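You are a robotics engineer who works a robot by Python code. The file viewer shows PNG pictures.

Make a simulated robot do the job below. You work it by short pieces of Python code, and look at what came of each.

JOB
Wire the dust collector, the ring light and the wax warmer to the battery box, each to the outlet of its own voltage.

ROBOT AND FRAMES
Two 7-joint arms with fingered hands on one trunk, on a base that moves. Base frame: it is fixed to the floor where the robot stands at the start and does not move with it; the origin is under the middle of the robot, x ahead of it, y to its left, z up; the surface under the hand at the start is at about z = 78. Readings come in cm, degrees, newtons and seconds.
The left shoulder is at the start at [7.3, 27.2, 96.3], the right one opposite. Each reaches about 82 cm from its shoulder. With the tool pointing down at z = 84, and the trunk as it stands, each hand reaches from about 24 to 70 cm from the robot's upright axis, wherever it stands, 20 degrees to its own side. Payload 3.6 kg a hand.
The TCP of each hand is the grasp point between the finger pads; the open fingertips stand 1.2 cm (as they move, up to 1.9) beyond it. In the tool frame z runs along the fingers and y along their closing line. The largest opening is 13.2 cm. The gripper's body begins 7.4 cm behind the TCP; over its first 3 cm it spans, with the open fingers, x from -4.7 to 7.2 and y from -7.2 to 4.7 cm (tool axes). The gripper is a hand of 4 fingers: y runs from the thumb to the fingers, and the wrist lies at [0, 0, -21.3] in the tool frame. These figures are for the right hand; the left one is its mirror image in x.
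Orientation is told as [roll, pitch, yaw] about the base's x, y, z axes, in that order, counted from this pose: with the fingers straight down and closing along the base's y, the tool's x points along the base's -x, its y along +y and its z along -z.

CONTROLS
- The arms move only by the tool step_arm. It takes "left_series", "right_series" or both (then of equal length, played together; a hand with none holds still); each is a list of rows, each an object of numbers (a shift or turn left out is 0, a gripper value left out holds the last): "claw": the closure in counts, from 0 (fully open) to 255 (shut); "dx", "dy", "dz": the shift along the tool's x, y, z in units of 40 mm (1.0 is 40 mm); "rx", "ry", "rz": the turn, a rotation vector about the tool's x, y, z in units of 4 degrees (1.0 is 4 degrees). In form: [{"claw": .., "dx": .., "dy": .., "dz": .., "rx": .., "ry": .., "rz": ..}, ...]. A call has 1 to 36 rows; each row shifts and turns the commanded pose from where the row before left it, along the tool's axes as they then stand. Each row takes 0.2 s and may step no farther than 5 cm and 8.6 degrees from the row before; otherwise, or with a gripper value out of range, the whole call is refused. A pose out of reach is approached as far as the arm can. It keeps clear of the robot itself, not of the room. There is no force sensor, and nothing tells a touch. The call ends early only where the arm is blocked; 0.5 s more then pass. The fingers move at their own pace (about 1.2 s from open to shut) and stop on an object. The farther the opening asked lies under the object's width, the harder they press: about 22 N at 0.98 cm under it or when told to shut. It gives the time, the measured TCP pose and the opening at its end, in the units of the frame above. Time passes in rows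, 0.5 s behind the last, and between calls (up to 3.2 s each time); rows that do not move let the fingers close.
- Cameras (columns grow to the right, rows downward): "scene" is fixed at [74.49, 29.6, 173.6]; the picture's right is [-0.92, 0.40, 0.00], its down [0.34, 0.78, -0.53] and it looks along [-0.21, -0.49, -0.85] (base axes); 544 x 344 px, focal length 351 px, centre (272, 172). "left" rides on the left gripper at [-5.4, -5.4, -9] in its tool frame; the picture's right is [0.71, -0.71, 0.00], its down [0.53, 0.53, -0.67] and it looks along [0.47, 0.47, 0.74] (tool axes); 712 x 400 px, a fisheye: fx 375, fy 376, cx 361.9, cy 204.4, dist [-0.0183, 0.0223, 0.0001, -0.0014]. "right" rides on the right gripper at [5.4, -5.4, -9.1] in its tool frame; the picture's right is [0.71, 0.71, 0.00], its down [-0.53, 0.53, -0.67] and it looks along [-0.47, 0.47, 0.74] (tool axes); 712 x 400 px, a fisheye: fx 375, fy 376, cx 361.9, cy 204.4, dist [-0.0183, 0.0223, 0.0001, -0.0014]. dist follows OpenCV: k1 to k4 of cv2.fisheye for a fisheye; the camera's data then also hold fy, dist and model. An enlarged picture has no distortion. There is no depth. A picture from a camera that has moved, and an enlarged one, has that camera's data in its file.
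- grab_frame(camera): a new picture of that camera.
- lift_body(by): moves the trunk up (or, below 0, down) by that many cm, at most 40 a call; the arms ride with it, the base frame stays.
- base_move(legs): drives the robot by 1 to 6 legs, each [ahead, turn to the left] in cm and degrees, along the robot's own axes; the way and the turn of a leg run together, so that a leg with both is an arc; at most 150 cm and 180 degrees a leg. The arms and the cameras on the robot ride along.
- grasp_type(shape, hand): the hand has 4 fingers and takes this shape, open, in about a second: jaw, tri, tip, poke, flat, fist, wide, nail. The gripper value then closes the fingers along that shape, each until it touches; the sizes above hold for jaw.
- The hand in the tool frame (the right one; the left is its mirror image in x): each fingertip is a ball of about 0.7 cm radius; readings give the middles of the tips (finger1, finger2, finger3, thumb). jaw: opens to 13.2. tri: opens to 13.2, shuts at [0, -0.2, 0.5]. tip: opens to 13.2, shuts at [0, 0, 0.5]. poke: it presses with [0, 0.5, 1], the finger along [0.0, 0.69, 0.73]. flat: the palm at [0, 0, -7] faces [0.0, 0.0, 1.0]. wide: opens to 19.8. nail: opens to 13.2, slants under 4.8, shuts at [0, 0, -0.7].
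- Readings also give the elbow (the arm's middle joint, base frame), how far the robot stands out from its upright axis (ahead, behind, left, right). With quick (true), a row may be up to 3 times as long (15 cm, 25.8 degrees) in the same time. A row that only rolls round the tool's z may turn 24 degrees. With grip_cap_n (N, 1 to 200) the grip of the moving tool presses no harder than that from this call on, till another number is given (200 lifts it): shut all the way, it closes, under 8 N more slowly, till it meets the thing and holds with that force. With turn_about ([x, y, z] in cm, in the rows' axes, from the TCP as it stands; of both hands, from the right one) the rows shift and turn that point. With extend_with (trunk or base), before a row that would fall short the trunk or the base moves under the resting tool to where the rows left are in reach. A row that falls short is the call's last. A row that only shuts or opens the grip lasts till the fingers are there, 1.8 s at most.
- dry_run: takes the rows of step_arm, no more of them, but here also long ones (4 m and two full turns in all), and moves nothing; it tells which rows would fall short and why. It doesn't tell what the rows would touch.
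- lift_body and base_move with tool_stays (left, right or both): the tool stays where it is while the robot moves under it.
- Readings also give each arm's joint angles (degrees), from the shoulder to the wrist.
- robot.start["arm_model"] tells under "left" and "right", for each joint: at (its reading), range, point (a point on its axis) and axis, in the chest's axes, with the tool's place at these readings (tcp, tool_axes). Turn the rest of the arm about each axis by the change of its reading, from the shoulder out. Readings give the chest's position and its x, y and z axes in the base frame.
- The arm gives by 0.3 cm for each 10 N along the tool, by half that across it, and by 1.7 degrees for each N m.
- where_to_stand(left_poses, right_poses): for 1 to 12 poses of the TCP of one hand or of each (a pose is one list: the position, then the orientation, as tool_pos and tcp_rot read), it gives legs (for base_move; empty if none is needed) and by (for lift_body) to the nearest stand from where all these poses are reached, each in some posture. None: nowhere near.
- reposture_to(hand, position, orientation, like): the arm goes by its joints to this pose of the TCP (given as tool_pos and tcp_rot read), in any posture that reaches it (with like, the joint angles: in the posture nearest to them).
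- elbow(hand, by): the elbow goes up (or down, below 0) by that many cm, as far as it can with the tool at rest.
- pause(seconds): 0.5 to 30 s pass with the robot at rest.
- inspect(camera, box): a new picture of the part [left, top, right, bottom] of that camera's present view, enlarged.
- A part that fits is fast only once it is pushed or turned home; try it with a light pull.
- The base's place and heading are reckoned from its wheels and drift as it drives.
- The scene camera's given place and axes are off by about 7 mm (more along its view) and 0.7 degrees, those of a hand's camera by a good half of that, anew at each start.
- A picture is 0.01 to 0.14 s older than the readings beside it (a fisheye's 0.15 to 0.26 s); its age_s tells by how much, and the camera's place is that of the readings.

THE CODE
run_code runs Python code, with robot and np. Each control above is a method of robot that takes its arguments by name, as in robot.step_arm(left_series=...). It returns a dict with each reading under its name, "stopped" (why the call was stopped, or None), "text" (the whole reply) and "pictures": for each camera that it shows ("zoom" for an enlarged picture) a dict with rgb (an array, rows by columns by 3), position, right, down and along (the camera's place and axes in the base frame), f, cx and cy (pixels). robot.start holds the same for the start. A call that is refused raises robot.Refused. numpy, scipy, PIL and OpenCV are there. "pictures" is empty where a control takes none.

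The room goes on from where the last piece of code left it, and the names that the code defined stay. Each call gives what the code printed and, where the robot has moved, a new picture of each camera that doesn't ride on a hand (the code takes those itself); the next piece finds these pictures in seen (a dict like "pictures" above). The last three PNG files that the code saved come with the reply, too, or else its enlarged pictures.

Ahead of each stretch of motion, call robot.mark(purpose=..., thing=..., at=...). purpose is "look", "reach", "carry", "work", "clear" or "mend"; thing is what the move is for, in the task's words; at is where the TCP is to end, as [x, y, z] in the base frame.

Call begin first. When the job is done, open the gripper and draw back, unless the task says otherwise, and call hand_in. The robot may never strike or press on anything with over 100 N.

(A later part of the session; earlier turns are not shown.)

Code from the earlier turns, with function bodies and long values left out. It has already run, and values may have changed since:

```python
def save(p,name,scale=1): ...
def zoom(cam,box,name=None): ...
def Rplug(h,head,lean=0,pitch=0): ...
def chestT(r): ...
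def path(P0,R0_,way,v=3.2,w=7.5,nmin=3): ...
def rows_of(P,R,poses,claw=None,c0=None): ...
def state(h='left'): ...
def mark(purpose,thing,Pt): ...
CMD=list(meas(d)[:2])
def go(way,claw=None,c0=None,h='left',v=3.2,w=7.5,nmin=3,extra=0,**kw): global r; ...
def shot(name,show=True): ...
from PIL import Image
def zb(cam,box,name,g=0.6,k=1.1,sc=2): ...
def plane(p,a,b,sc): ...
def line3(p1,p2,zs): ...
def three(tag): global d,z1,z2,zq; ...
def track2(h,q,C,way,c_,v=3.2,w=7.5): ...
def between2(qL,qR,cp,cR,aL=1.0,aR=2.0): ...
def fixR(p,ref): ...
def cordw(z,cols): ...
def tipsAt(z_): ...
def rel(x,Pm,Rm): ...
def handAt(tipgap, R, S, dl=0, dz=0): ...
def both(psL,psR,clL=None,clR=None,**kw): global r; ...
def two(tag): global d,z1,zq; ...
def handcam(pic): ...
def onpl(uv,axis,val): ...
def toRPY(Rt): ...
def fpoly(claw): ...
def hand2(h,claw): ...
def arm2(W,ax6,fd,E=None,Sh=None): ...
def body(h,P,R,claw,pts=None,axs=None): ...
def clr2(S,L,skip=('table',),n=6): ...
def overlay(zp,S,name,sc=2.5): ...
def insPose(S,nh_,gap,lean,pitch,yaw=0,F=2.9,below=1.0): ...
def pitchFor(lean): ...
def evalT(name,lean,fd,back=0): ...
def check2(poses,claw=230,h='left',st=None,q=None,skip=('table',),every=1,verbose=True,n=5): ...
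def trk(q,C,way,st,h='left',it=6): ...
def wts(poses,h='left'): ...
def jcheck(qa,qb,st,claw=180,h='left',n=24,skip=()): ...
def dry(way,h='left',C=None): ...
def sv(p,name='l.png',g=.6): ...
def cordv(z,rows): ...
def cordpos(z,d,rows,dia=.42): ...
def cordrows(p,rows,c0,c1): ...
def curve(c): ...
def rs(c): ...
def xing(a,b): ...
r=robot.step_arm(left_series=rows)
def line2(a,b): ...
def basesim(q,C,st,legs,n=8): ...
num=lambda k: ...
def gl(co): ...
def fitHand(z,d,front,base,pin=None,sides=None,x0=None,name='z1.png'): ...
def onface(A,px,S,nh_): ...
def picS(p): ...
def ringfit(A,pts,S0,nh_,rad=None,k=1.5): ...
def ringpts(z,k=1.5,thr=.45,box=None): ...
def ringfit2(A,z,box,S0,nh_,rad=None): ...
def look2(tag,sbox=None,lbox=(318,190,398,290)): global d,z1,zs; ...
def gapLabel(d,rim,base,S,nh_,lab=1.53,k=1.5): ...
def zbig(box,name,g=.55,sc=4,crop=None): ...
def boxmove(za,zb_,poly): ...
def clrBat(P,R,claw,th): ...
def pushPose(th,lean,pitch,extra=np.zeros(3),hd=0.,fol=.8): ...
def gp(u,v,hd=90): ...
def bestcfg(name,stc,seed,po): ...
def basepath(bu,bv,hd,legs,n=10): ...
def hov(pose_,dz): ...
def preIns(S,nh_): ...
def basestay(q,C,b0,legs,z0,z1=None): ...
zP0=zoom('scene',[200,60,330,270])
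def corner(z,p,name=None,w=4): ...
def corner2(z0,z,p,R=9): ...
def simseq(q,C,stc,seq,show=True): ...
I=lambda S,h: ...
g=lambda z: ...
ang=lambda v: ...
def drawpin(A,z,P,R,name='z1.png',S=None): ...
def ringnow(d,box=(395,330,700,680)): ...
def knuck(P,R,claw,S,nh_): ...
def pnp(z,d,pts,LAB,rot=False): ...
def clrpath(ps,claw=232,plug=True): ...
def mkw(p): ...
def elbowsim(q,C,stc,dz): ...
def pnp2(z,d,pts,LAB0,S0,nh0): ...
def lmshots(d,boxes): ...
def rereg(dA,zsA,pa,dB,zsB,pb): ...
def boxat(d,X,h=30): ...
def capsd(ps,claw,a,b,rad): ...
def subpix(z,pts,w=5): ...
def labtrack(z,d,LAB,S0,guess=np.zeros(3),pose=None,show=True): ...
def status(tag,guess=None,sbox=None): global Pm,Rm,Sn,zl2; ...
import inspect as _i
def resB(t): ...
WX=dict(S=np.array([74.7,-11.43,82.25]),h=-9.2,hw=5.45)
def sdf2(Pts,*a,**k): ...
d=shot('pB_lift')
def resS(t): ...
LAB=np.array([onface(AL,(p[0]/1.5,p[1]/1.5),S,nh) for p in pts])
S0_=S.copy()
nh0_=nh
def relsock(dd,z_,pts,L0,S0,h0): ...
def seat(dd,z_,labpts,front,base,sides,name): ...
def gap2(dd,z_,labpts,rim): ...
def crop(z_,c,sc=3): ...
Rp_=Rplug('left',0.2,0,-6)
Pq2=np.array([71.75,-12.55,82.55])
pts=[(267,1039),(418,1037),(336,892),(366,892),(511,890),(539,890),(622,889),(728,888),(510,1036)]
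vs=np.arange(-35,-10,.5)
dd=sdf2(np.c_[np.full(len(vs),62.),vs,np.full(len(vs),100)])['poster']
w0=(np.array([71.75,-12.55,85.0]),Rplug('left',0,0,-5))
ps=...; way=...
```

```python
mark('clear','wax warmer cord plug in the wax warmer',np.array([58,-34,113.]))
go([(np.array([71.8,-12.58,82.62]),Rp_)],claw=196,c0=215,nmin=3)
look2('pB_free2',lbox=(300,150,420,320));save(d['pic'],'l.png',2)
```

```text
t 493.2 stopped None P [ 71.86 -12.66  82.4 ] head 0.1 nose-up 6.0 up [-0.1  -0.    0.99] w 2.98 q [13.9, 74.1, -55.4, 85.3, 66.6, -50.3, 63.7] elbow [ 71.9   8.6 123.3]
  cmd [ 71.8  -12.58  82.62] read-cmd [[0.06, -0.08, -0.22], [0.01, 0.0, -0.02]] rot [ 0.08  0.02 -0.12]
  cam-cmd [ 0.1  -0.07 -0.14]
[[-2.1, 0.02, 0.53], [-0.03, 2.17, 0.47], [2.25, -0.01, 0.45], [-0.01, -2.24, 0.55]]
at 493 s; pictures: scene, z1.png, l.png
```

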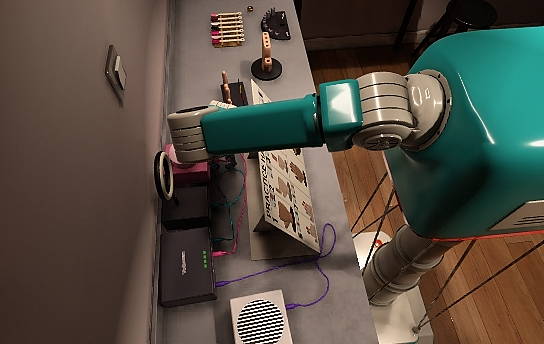

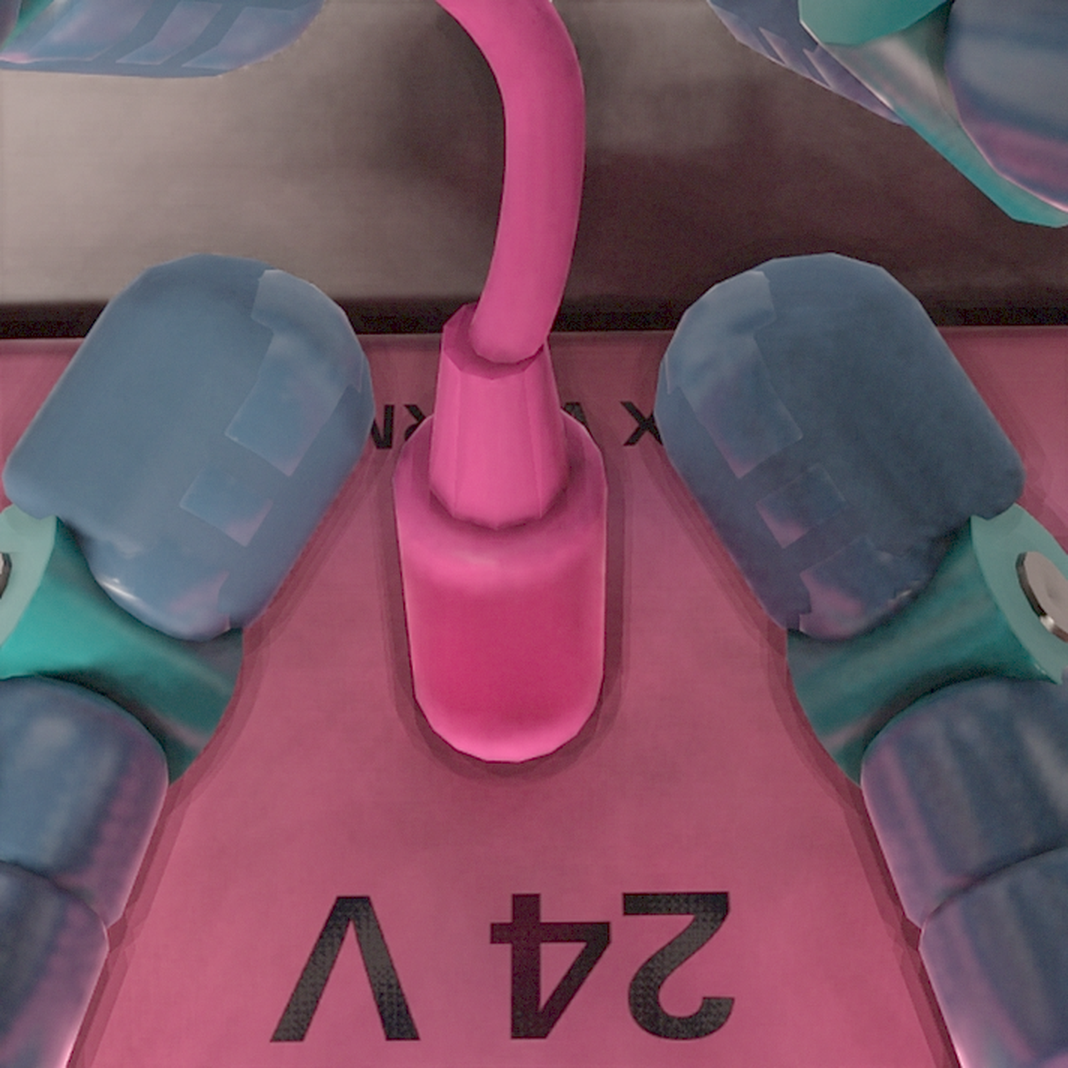

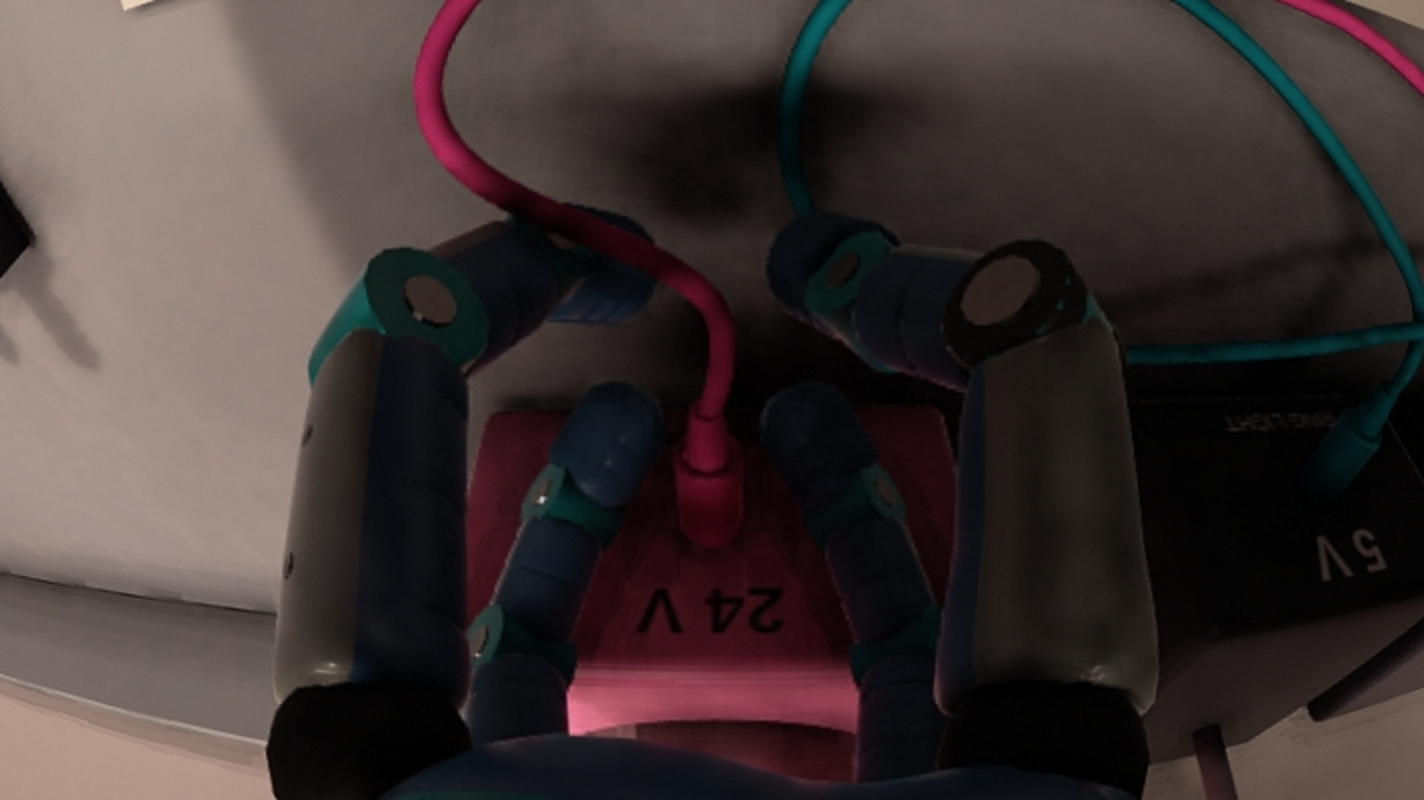

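```python
w0=(np.array([72.3,-12.6,86.0]),Rplug('left',0,0,-4))
wa=[(np.array([72.15,-12.55,83.6]),Rplug('left',0,0,-6)),w0]
ps=path(*CMD,wa,1.2);check2(ps,196);c_=clrpath(ps,196,False);print(c_)
if c_[0]>.8:
    go(wa,v=1.2);d=shot('pB_up')
```

```text
rows 5 ikerr 0.0 margin 55 q [ 13.  79. -53.  89.  73. -51.  61.] j4 min/max 86.0 89.0 elbow [ 73.   9. 126.] [(0.91, ('wax', 'knuck'), 0), (1.05, ('wax', 'fing'), 1), (1.26, ('strutR', 'cam'), 0), (3.25, ('pot', 'knuck'), 4), (3.45, ('pot', 'fing'), 4)]
(0.91, 'wax', 'knuck', 0)
t 494.5 stopped None P [ 72.22 -12.7   85.9 ] head 0.2 nose-up 4.3 up [-0.07 -0.    1.  ] w 2.99 q [13.5, 79.5, -53.2, 89.4, 72.5, -51.6, 61.0] elbow [ 73.1   8.8 126.1]
  cmd [ 72.3 -12.6  86. ] read-cmd [[-0.08, -0.1, -0.1], [0.11, -0.07, 0.15]] rot [ 0.12 -0.28  0.14]
  cam-cmd [ 0.04 -0.22 -0.02]
at 495 s; pictures: scene, l.png
```

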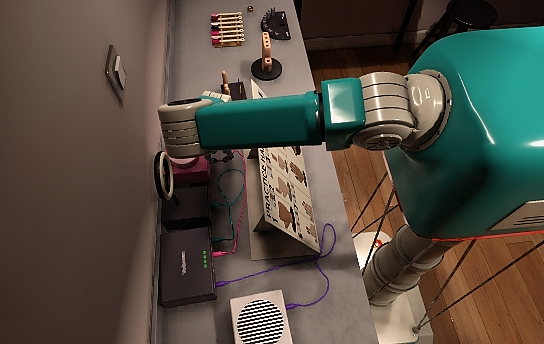

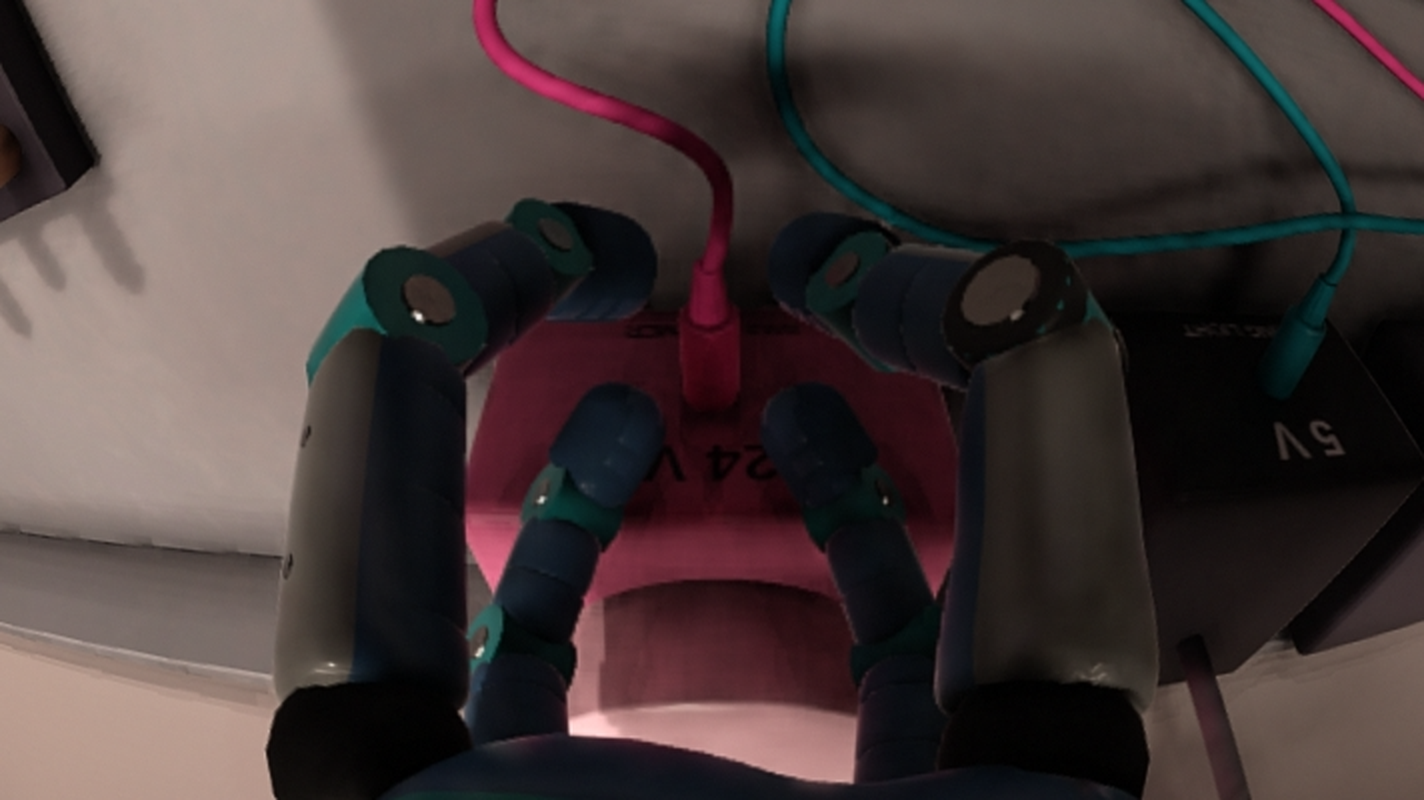

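```python
za=zb('left',[310,120,400,250],'z1.png',.5,1.2,1.2);zb_=zb('left',[595,130,705,245],'z2.png',.4,1.4,1.2)
way=[(np.array([73,-14.3,90]),Rplug('left',-12,0,0)),(np.array([73,-19,97]),Rplug('left',-35,0,2)),(np.array([70,-27,106]),Rplug('left',-55,0,0)),(np.array([60,-33,112]),Rplug('left',-63,0,0))]
ps=path(*CMD,way);n_=len(ps);cl=[196 if i<4 else int(196-(196-60)*(i-3)/(n_-4)) for i in range(n_)]
qs,w,em,mg=check2(ps,cl,n=6);print(cl)
rows=rows_of(*CMD,ps,None,None)
for rw,c_ in zip(rows,cl): rw['claw']=c_
print(robot.dry_run(left_series=rows)['text'][:400])
```

```text
rows 15 ikerr 0.01 margin 21 q [ 57.  69. -49.  82.  84. -94.   4.] j4 min/max 81.0 89.0 elbow [ 68.  -5. 132.] [(1.58, ('wax', 'fing'), 0), (2.01, ('wax', 'knuck'), 0), (2.21, ('pot', 'knuck'), 1), (2.36, ('pot', 'fing'), 1), (2.54, ('poster', 'cam'), 3), (3.25, ('strutR', 'cam'), 0)]
[196, 196, 196, 196, 183, 171, 158, 146, 134, 121, 109, 97, 84, 72, 60]
every row is in reach
left fingertips at the last pose, as now bent (base frame): [[47.2, -45.9, 110.6], [47.8, -48.9, 110.6], [50.9, -48.3, 110.6], [50.3, -45.3, 110.6]]
at 495 s; pictures: scene, z1.png, z2.png
```

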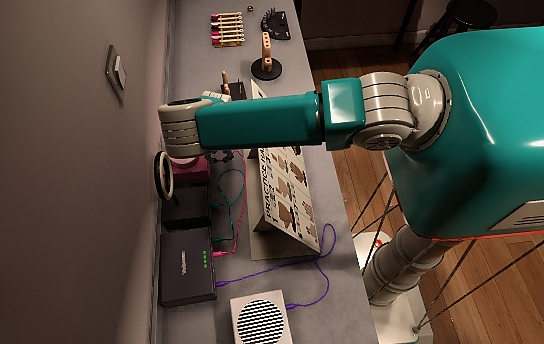

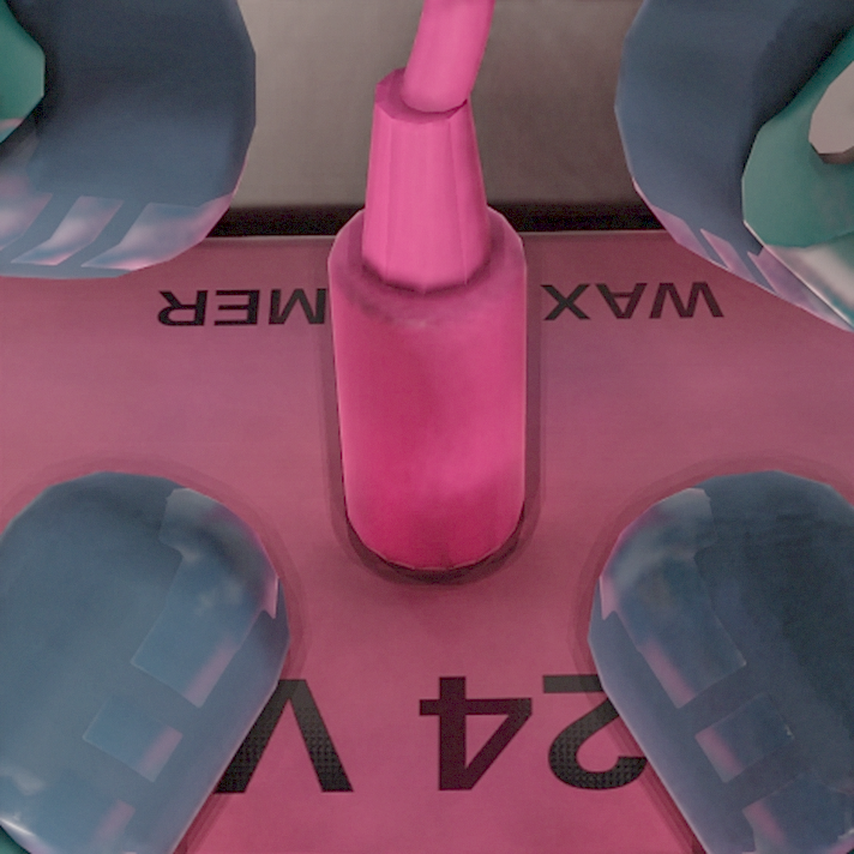

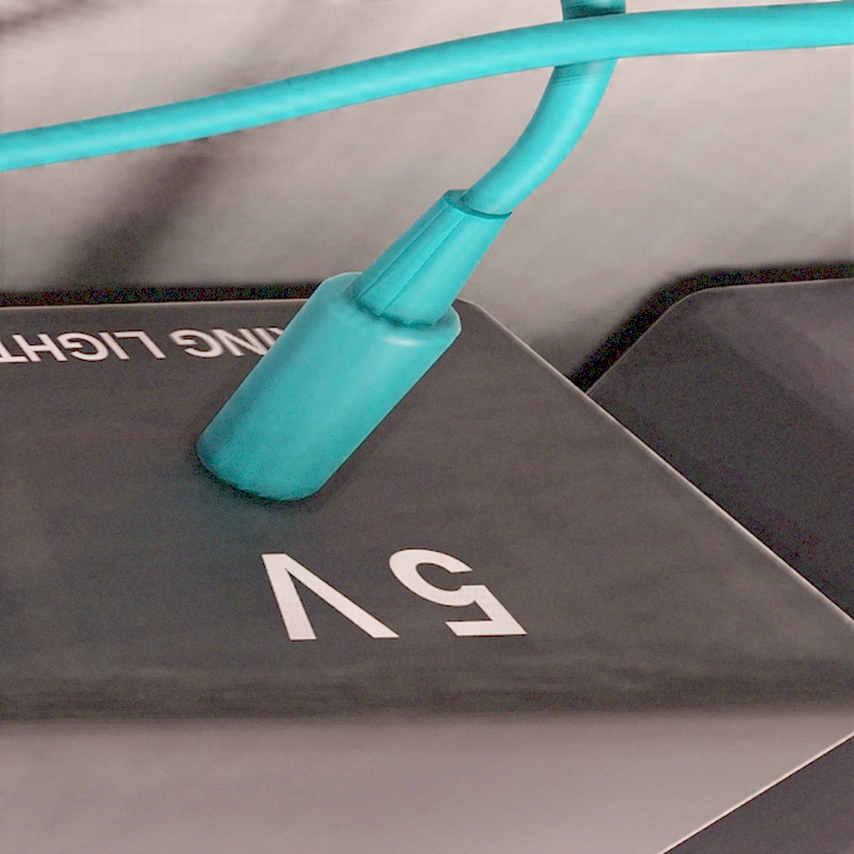

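```python
zs1_=zbig([190,225,265,300],'z1.png',sc=3,crop=(0,0,344,344))
zs2_=zbig([265,275,325,335],'z2.png',sc=3,crop=(0,0,344,344))
print(zs1_['rgb'].shape)
```

```text
(344, 544, 3)
at 495 s; pictures: z1.png, z2.png
```

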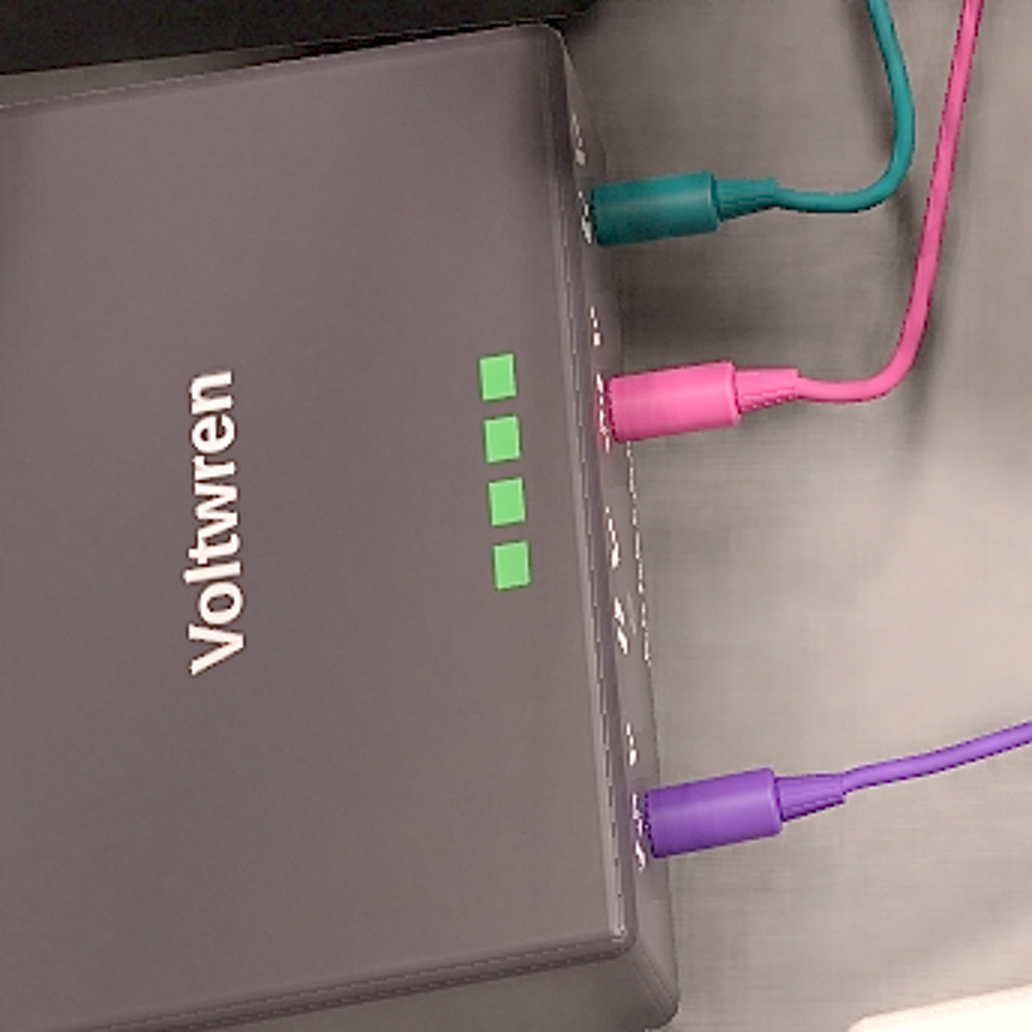

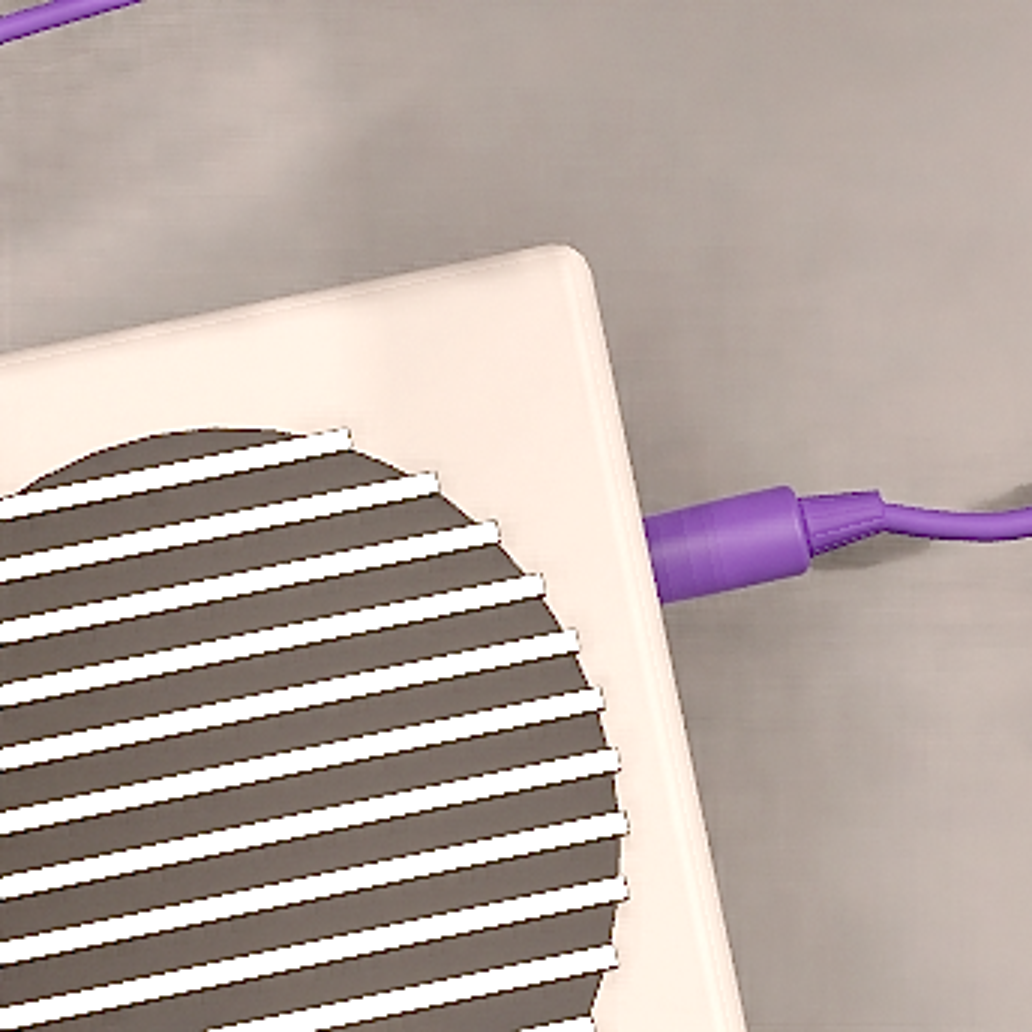

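```python
mark('clear','wax warmer cord plug in the wax warmer',way[-1][0])
r=robot.step_arm(left_series=rows,grip_cap_n=200);print(r['stopped'],'reach' in r['text']);CMD[:]=ps[-1];state('left')
print(r['left_grip_width'],r['right_grip_width'],r['right_tool_pos'])
zf=zoom('scene',[140,60,380,344]);Image.fromarray(np.clip((zf['rgb']/255.)**.6*255*1.15,0,255).astype(np.uint8)).resize((1632,1032),Image.BICUBIC).save('z1.png')
zs3_=zbig([175,130,265,220],'z2.png',sc=3,crop=(0,0,344,344))
```

```text
None False
t 498.0 stopped None P [ 59.99 -33.12 112.01] head -63.2 nose-up -0.1 up [-0. -0.  1.] w 9.96 q [58.5, 69.8, -50.0, 81.9, 85.4, -94.2, 3.5] elbow [ 68.2  -5.2 131.6]
9.96 1.11 [-31.42, -15.47, 137.91]
at 498 s; pictures: scene, z1.png, z2.png
```

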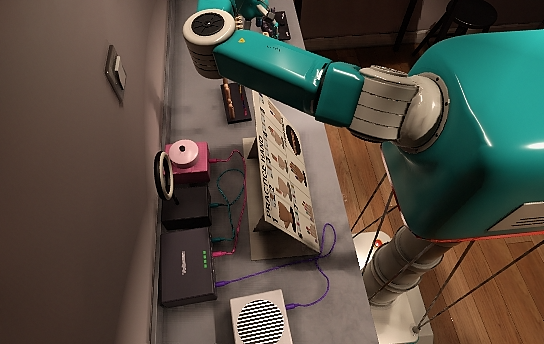

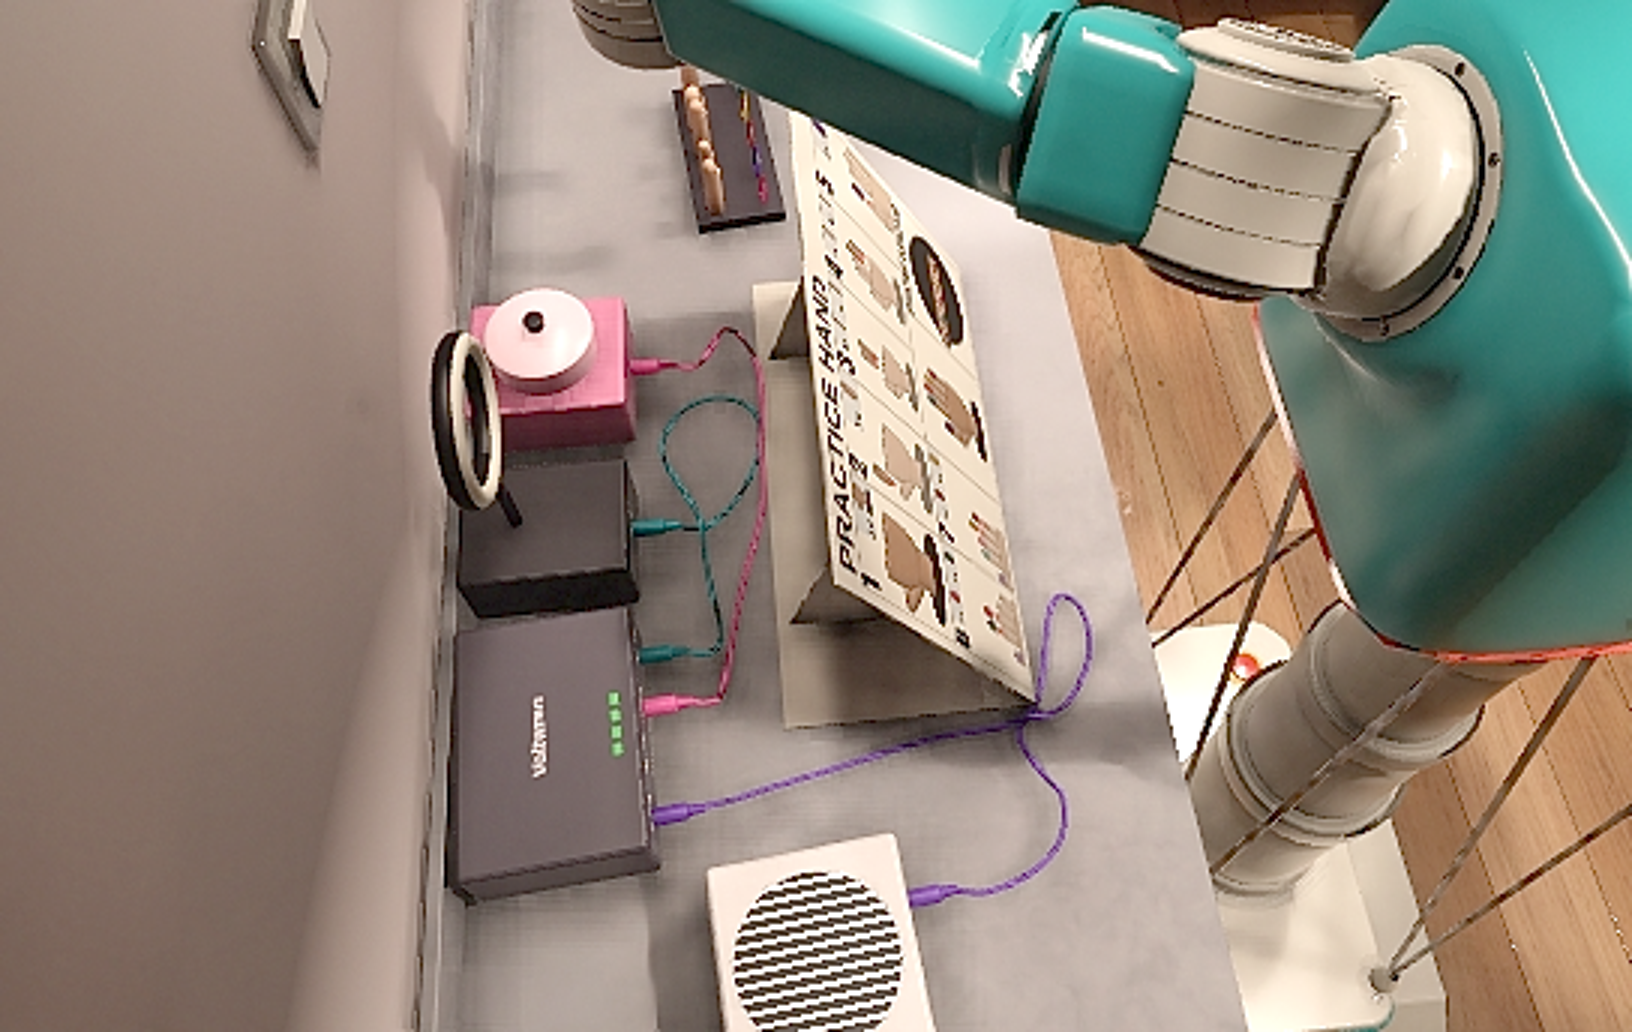

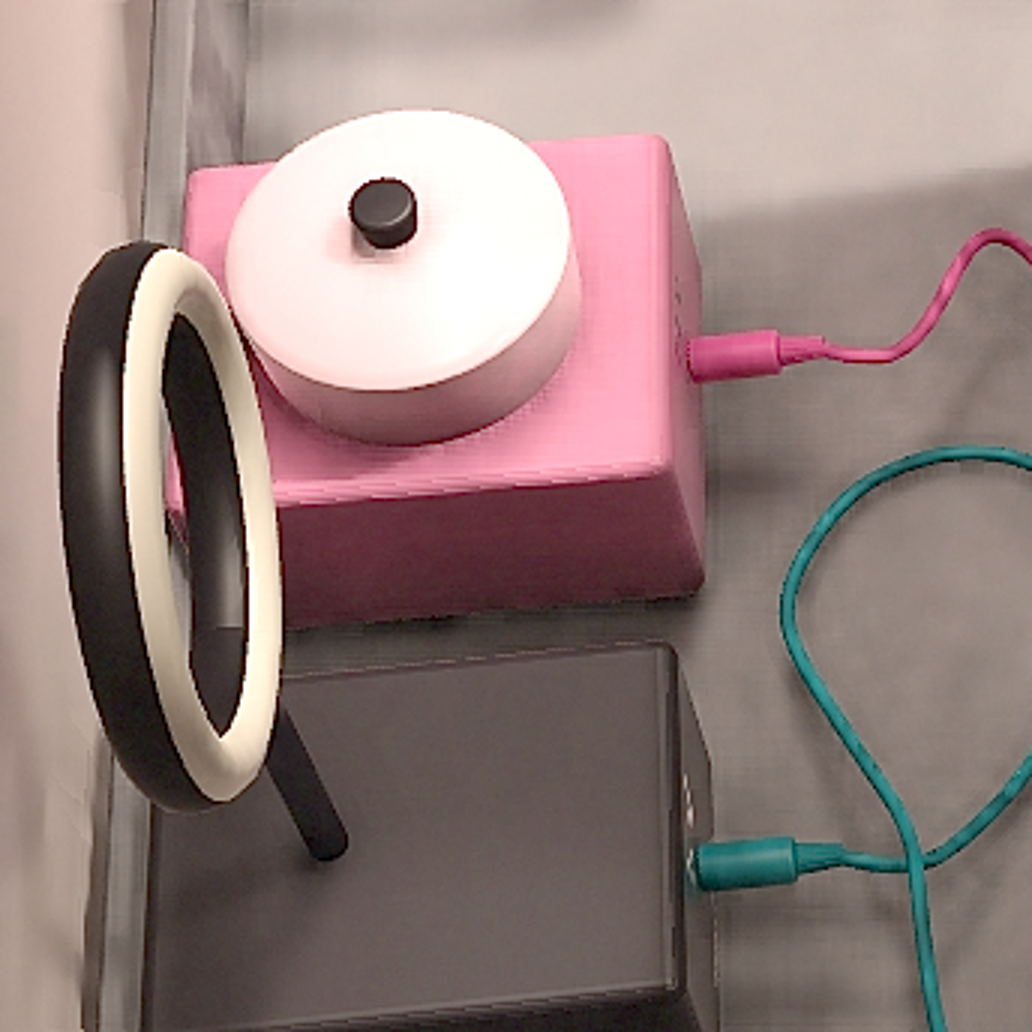

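```python
p0s=robot.start['pictures']['scene']['rgb'];p1s=robot.grab_frame(camera='scene')['pictures']['scene']
def gg(a): return np.clip((a/255.)**.55*255*1.15,0,255).astype(np.uint8)
a=Image.fromarray(gg(p0s)[0:344,140:380]).resize((720,1032),Image.BICUBIC);b=Image.fromarray(gg(p1s['rgb'])[0:344,140:380]).resize((720,1032),Image.BICUBIC)
Image.fromarray(np.hstack([np.array(a),np.array(b)])).save('z1.png')
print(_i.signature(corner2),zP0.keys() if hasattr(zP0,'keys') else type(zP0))
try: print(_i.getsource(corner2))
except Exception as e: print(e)
im0=gg(zP0['rgb']);print(im0.shape,zP0['f'],zP0['cx'],zP0['cy'])
Image.fromarray(im0).resize((1088,688),Image.BICUBIC).save('z2.png')
```

```text
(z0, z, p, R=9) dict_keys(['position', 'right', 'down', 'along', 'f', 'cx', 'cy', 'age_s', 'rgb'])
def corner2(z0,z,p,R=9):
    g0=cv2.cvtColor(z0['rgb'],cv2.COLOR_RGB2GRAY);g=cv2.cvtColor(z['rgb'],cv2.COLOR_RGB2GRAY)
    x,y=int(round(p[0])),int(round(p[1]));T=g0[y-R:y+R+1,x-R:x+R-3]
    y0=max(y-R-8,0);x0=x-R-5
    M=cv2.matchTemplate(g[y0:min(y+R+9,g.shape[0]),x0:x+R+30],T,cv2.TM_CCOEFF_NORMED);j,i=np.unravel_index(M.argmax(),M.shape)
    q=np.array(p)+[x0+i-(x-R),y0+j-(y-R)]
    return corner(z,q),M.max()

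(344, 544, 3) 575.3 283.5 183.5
at 498 s; pictures: z1.png, z2.png
```

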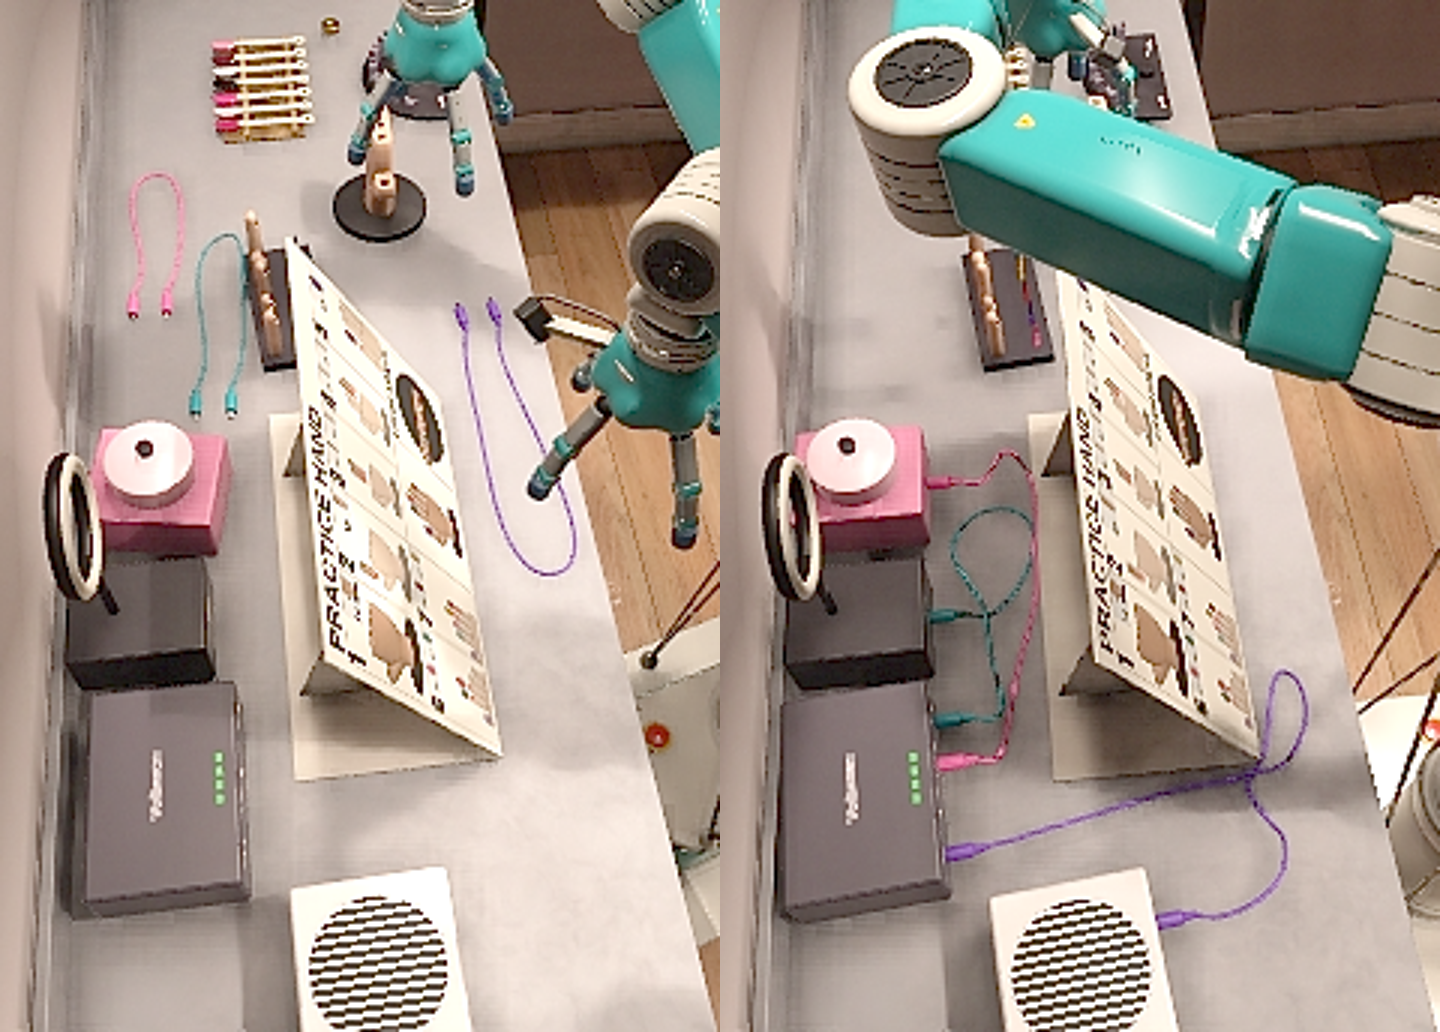

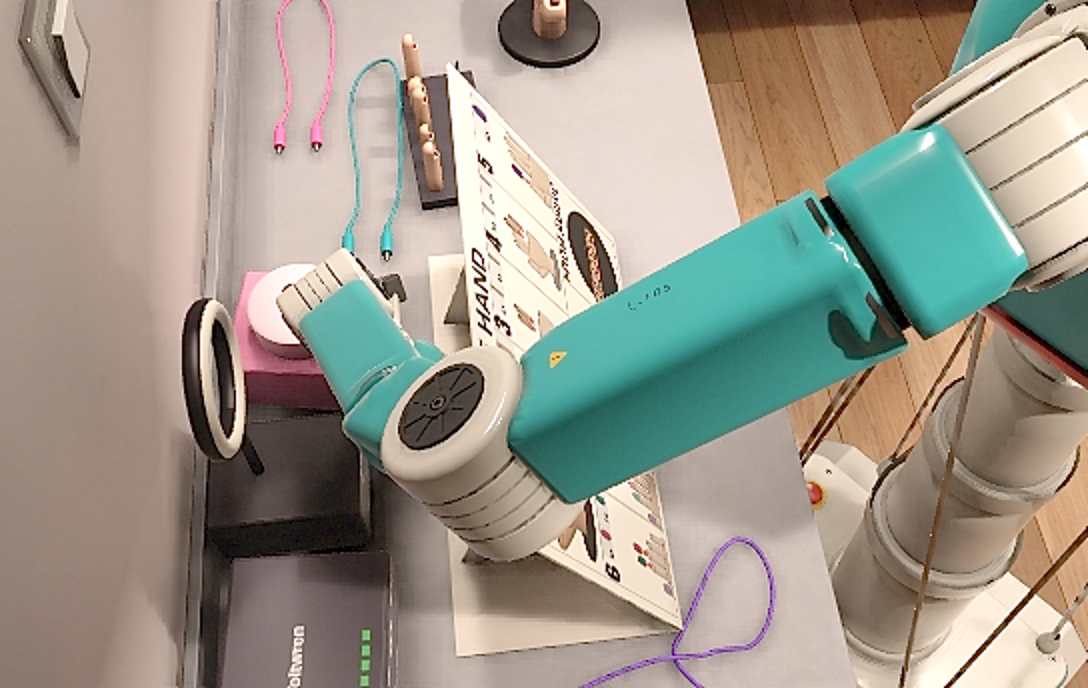

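```python
def tq(pic,px,py,z_):
    dd=np.array(pic['along'])+np.array(pic['right'])*(px-pic['cx'])/pic['f']+np.array(pic['down'])*(py-pic['cy'])/pic['f'];p=np.array(pic['position']);return p+dd*(z_-p[2])/dd[2]
for nm_,a_,b_,z_ in [('poster plate near',(297,780),(1055,782),78),('poster plate far',(269,416),(1029,416),78),('poster front',(502,756),(1260,758),78),('warmer knob',(146,447),(846,447),91),('box lamp',(219,757),(914,757),84.7),('ring stem',(116,611),(834,611),84.7),('dust corner',(445,868),(1143,869),84.7),('tray',(263,372),(983,372),78)]:
    A_=tq(p1s,140+a_[0]/3,a_[1]/3,z_);B_=tq(p1s,140+(b_[0]-720)/3,b_[1]/3,z_);print(nm_,round(float(np.linalg.norm(A_-B_)),1))
print(r['text'])
```

```text
poster plate near 3.5
poster plate far 4.5
poster front 3.6
warmer knob 1.9
box lamp 2.2
ring stem 0.2
dust corner 1.8
tray 0.0
clock: 498.0
left_tool_pos: [48.96, -47.08, 111.21]
left_tcp_rot: [-0.1, 0.0, 145.7]
left_grip_width: 9.96
left_shape: jaw
left_fingertips: [[-5.71, -0.05, 0.62], [0.0, 5.71, 0.54], [5.7, 0.05, 0.55], [0.07, -5.72, 0.56]]
left_joint angles: [58.5, 69.8, -50.0, 81.9, 85.4, -94.2, 3.5]
left_elbow: [64.57, -22.56, 130.76]
right_tool_pos: [-31.42, -15.47, 137.91]
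right_tcp_rot: [-3.5, 19.4, 54.9]
right_grip_width: 1.11
right_shape: jaw
right_fingertips: [[1.21, 0.05, 0.5], [-0.02, 1.3, 0.49], [-1.28, -0.04, 0.53], [0.0, -1.26, 0.47]]
right_joint angles: [81.3, 92.0, -39.4, 108.0, -78.5, 106.9, -31.3]
right_elbow: [-38.76, 13.39, 143.02]
left joints allow a turn about the tool's z of: [170.0, -170.0]
trunk travel left (down, up): [-59.9, 7.7]
robot x, y, heading: [19.02, 12.75, -105.1]
stands out: [57.1, 26.0, 59.7, 62.5]
chest position: [18.78, 12.6, 131.8]
chest axes: [[-0.2592, -0.9658, -0.0024], [0.9658, -0.2592, -0.0001], [-0.0005, -0.0023, 1.0]]
at 498 s; pictures: none, as the robot has not moved
```

```python
zn=zoom('scene',[205,125,335,270])
Image.fromarray(gg(zn['rgb'])).resize((1632,1032),Image.BICUBIC).save('z1.png')
for p in [(456/2,656/2),(428/2,257/2),(681/2,629/2)]:
    try: c0_=corner(zP0,np.array(p))
    except Exception as e: c0_=np.array(p)
    print(np.round(c0_,1),tq(zP0,c0_[0],c0_[1],78).round(2))
pr_=robot.grab_frame(camera='right')['pictures']['right'];Image.fromarray(gg(pr_['rgb'])).save('z2.png')
```

```text
[227.8 327.5] [70.87 -2.54 78.  ]
[213.6 127.8] [ 58.74 -43.55  78.  ]
[341.4 314.8] [52.22  3.09 78.  ]
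at 498 s; pictures: z1.png, z2.png
```

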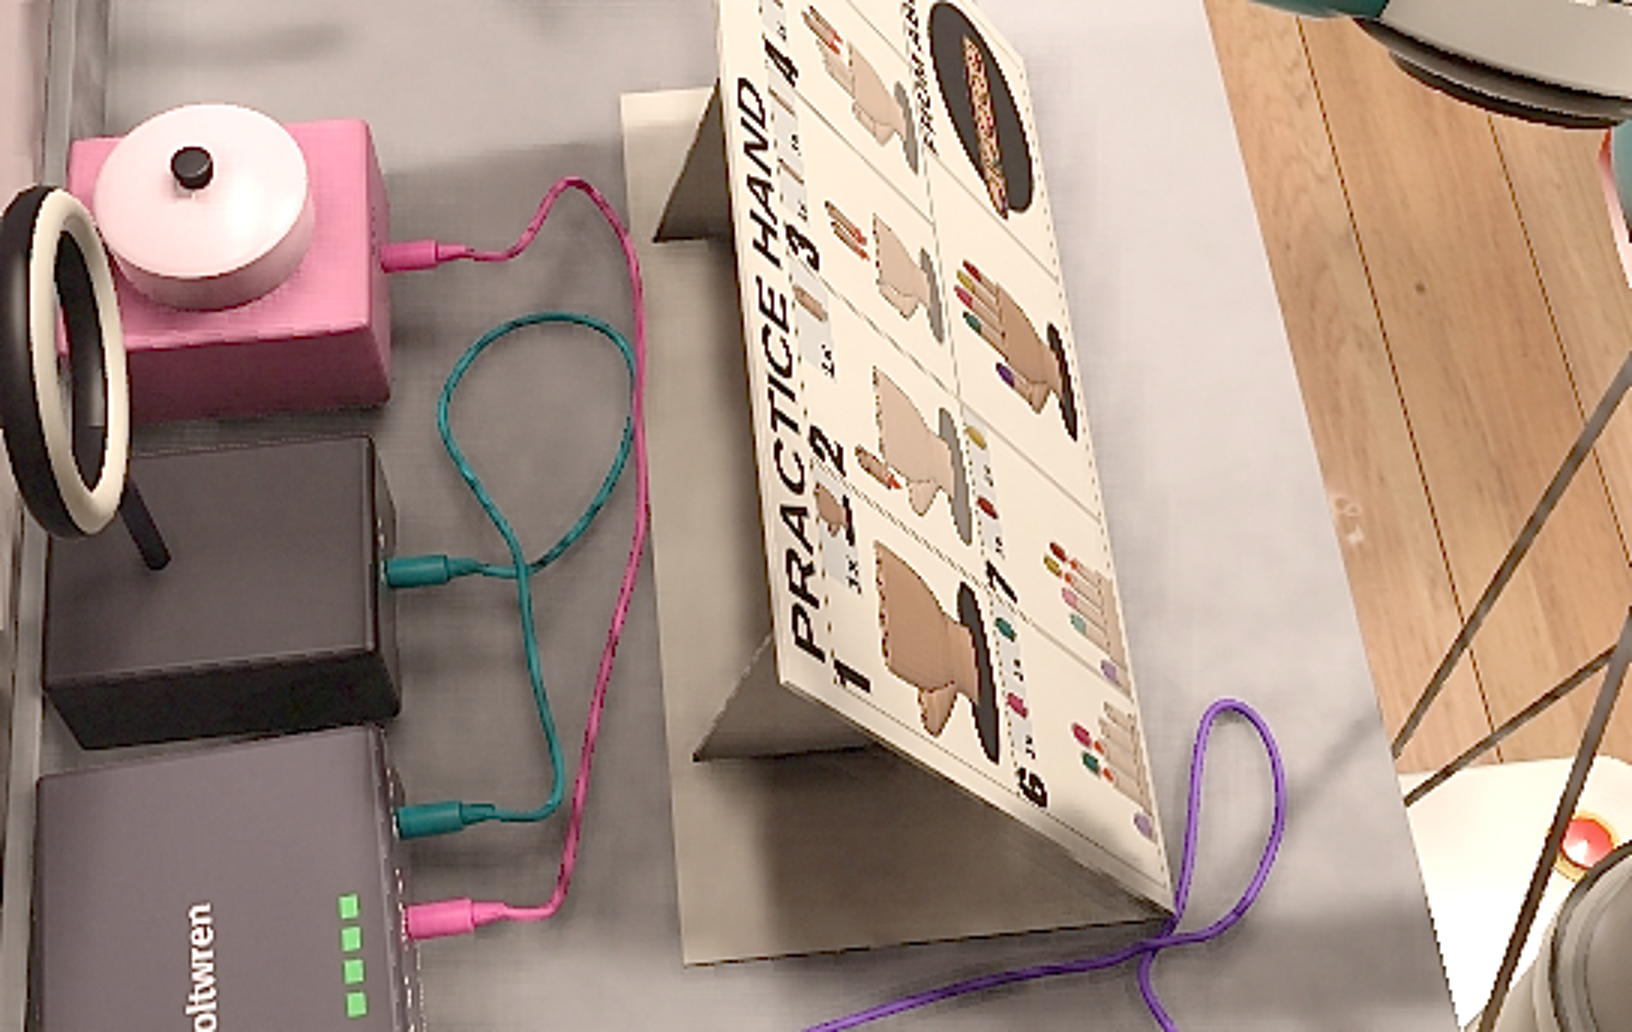

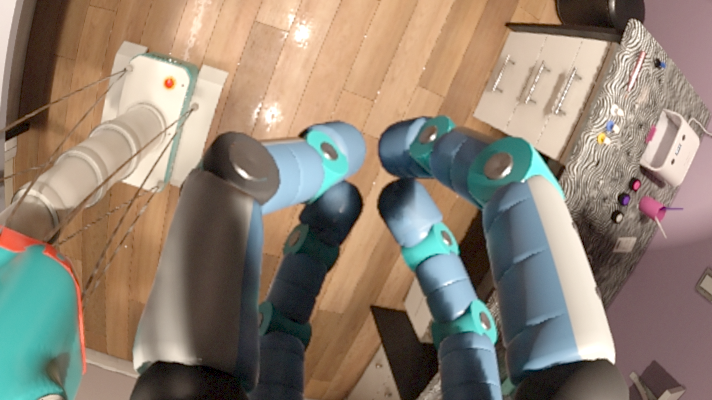

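```python
for p,ref in [((684,966),(70.87,-2.54)),((620,94),(58.74,-43.55)),((1176,915),(52.22,3.09))]:
    X=tq(zn,(p[0]+.5)/3-.5,(p[1]+.5)/3-.5,78);print(np.linalg.norm(X[:2]-ref).round(2))
robot.mark(purpose='clear',thing='right hand',at=[float(v_) for v_ in r['right_tool_pos']])
r=robot.step_arm(right_series=[{'claw':60}],grip_cap_n=200);print(r['stopped'],r['right_grip_width'],r['left_grip_width'])
```

```text
3.71
4.45
3.69
None 9.8 10.1
at 499 s; pictures: scene
```

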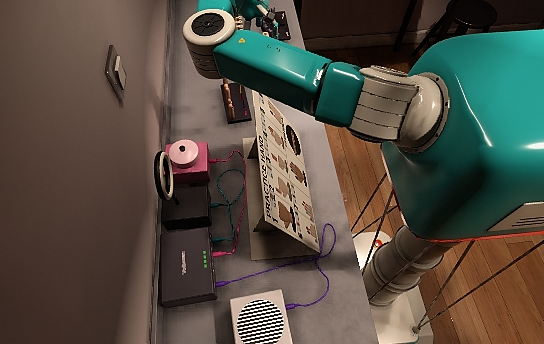

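Request:
hand_in()

```text
Handed in.
```

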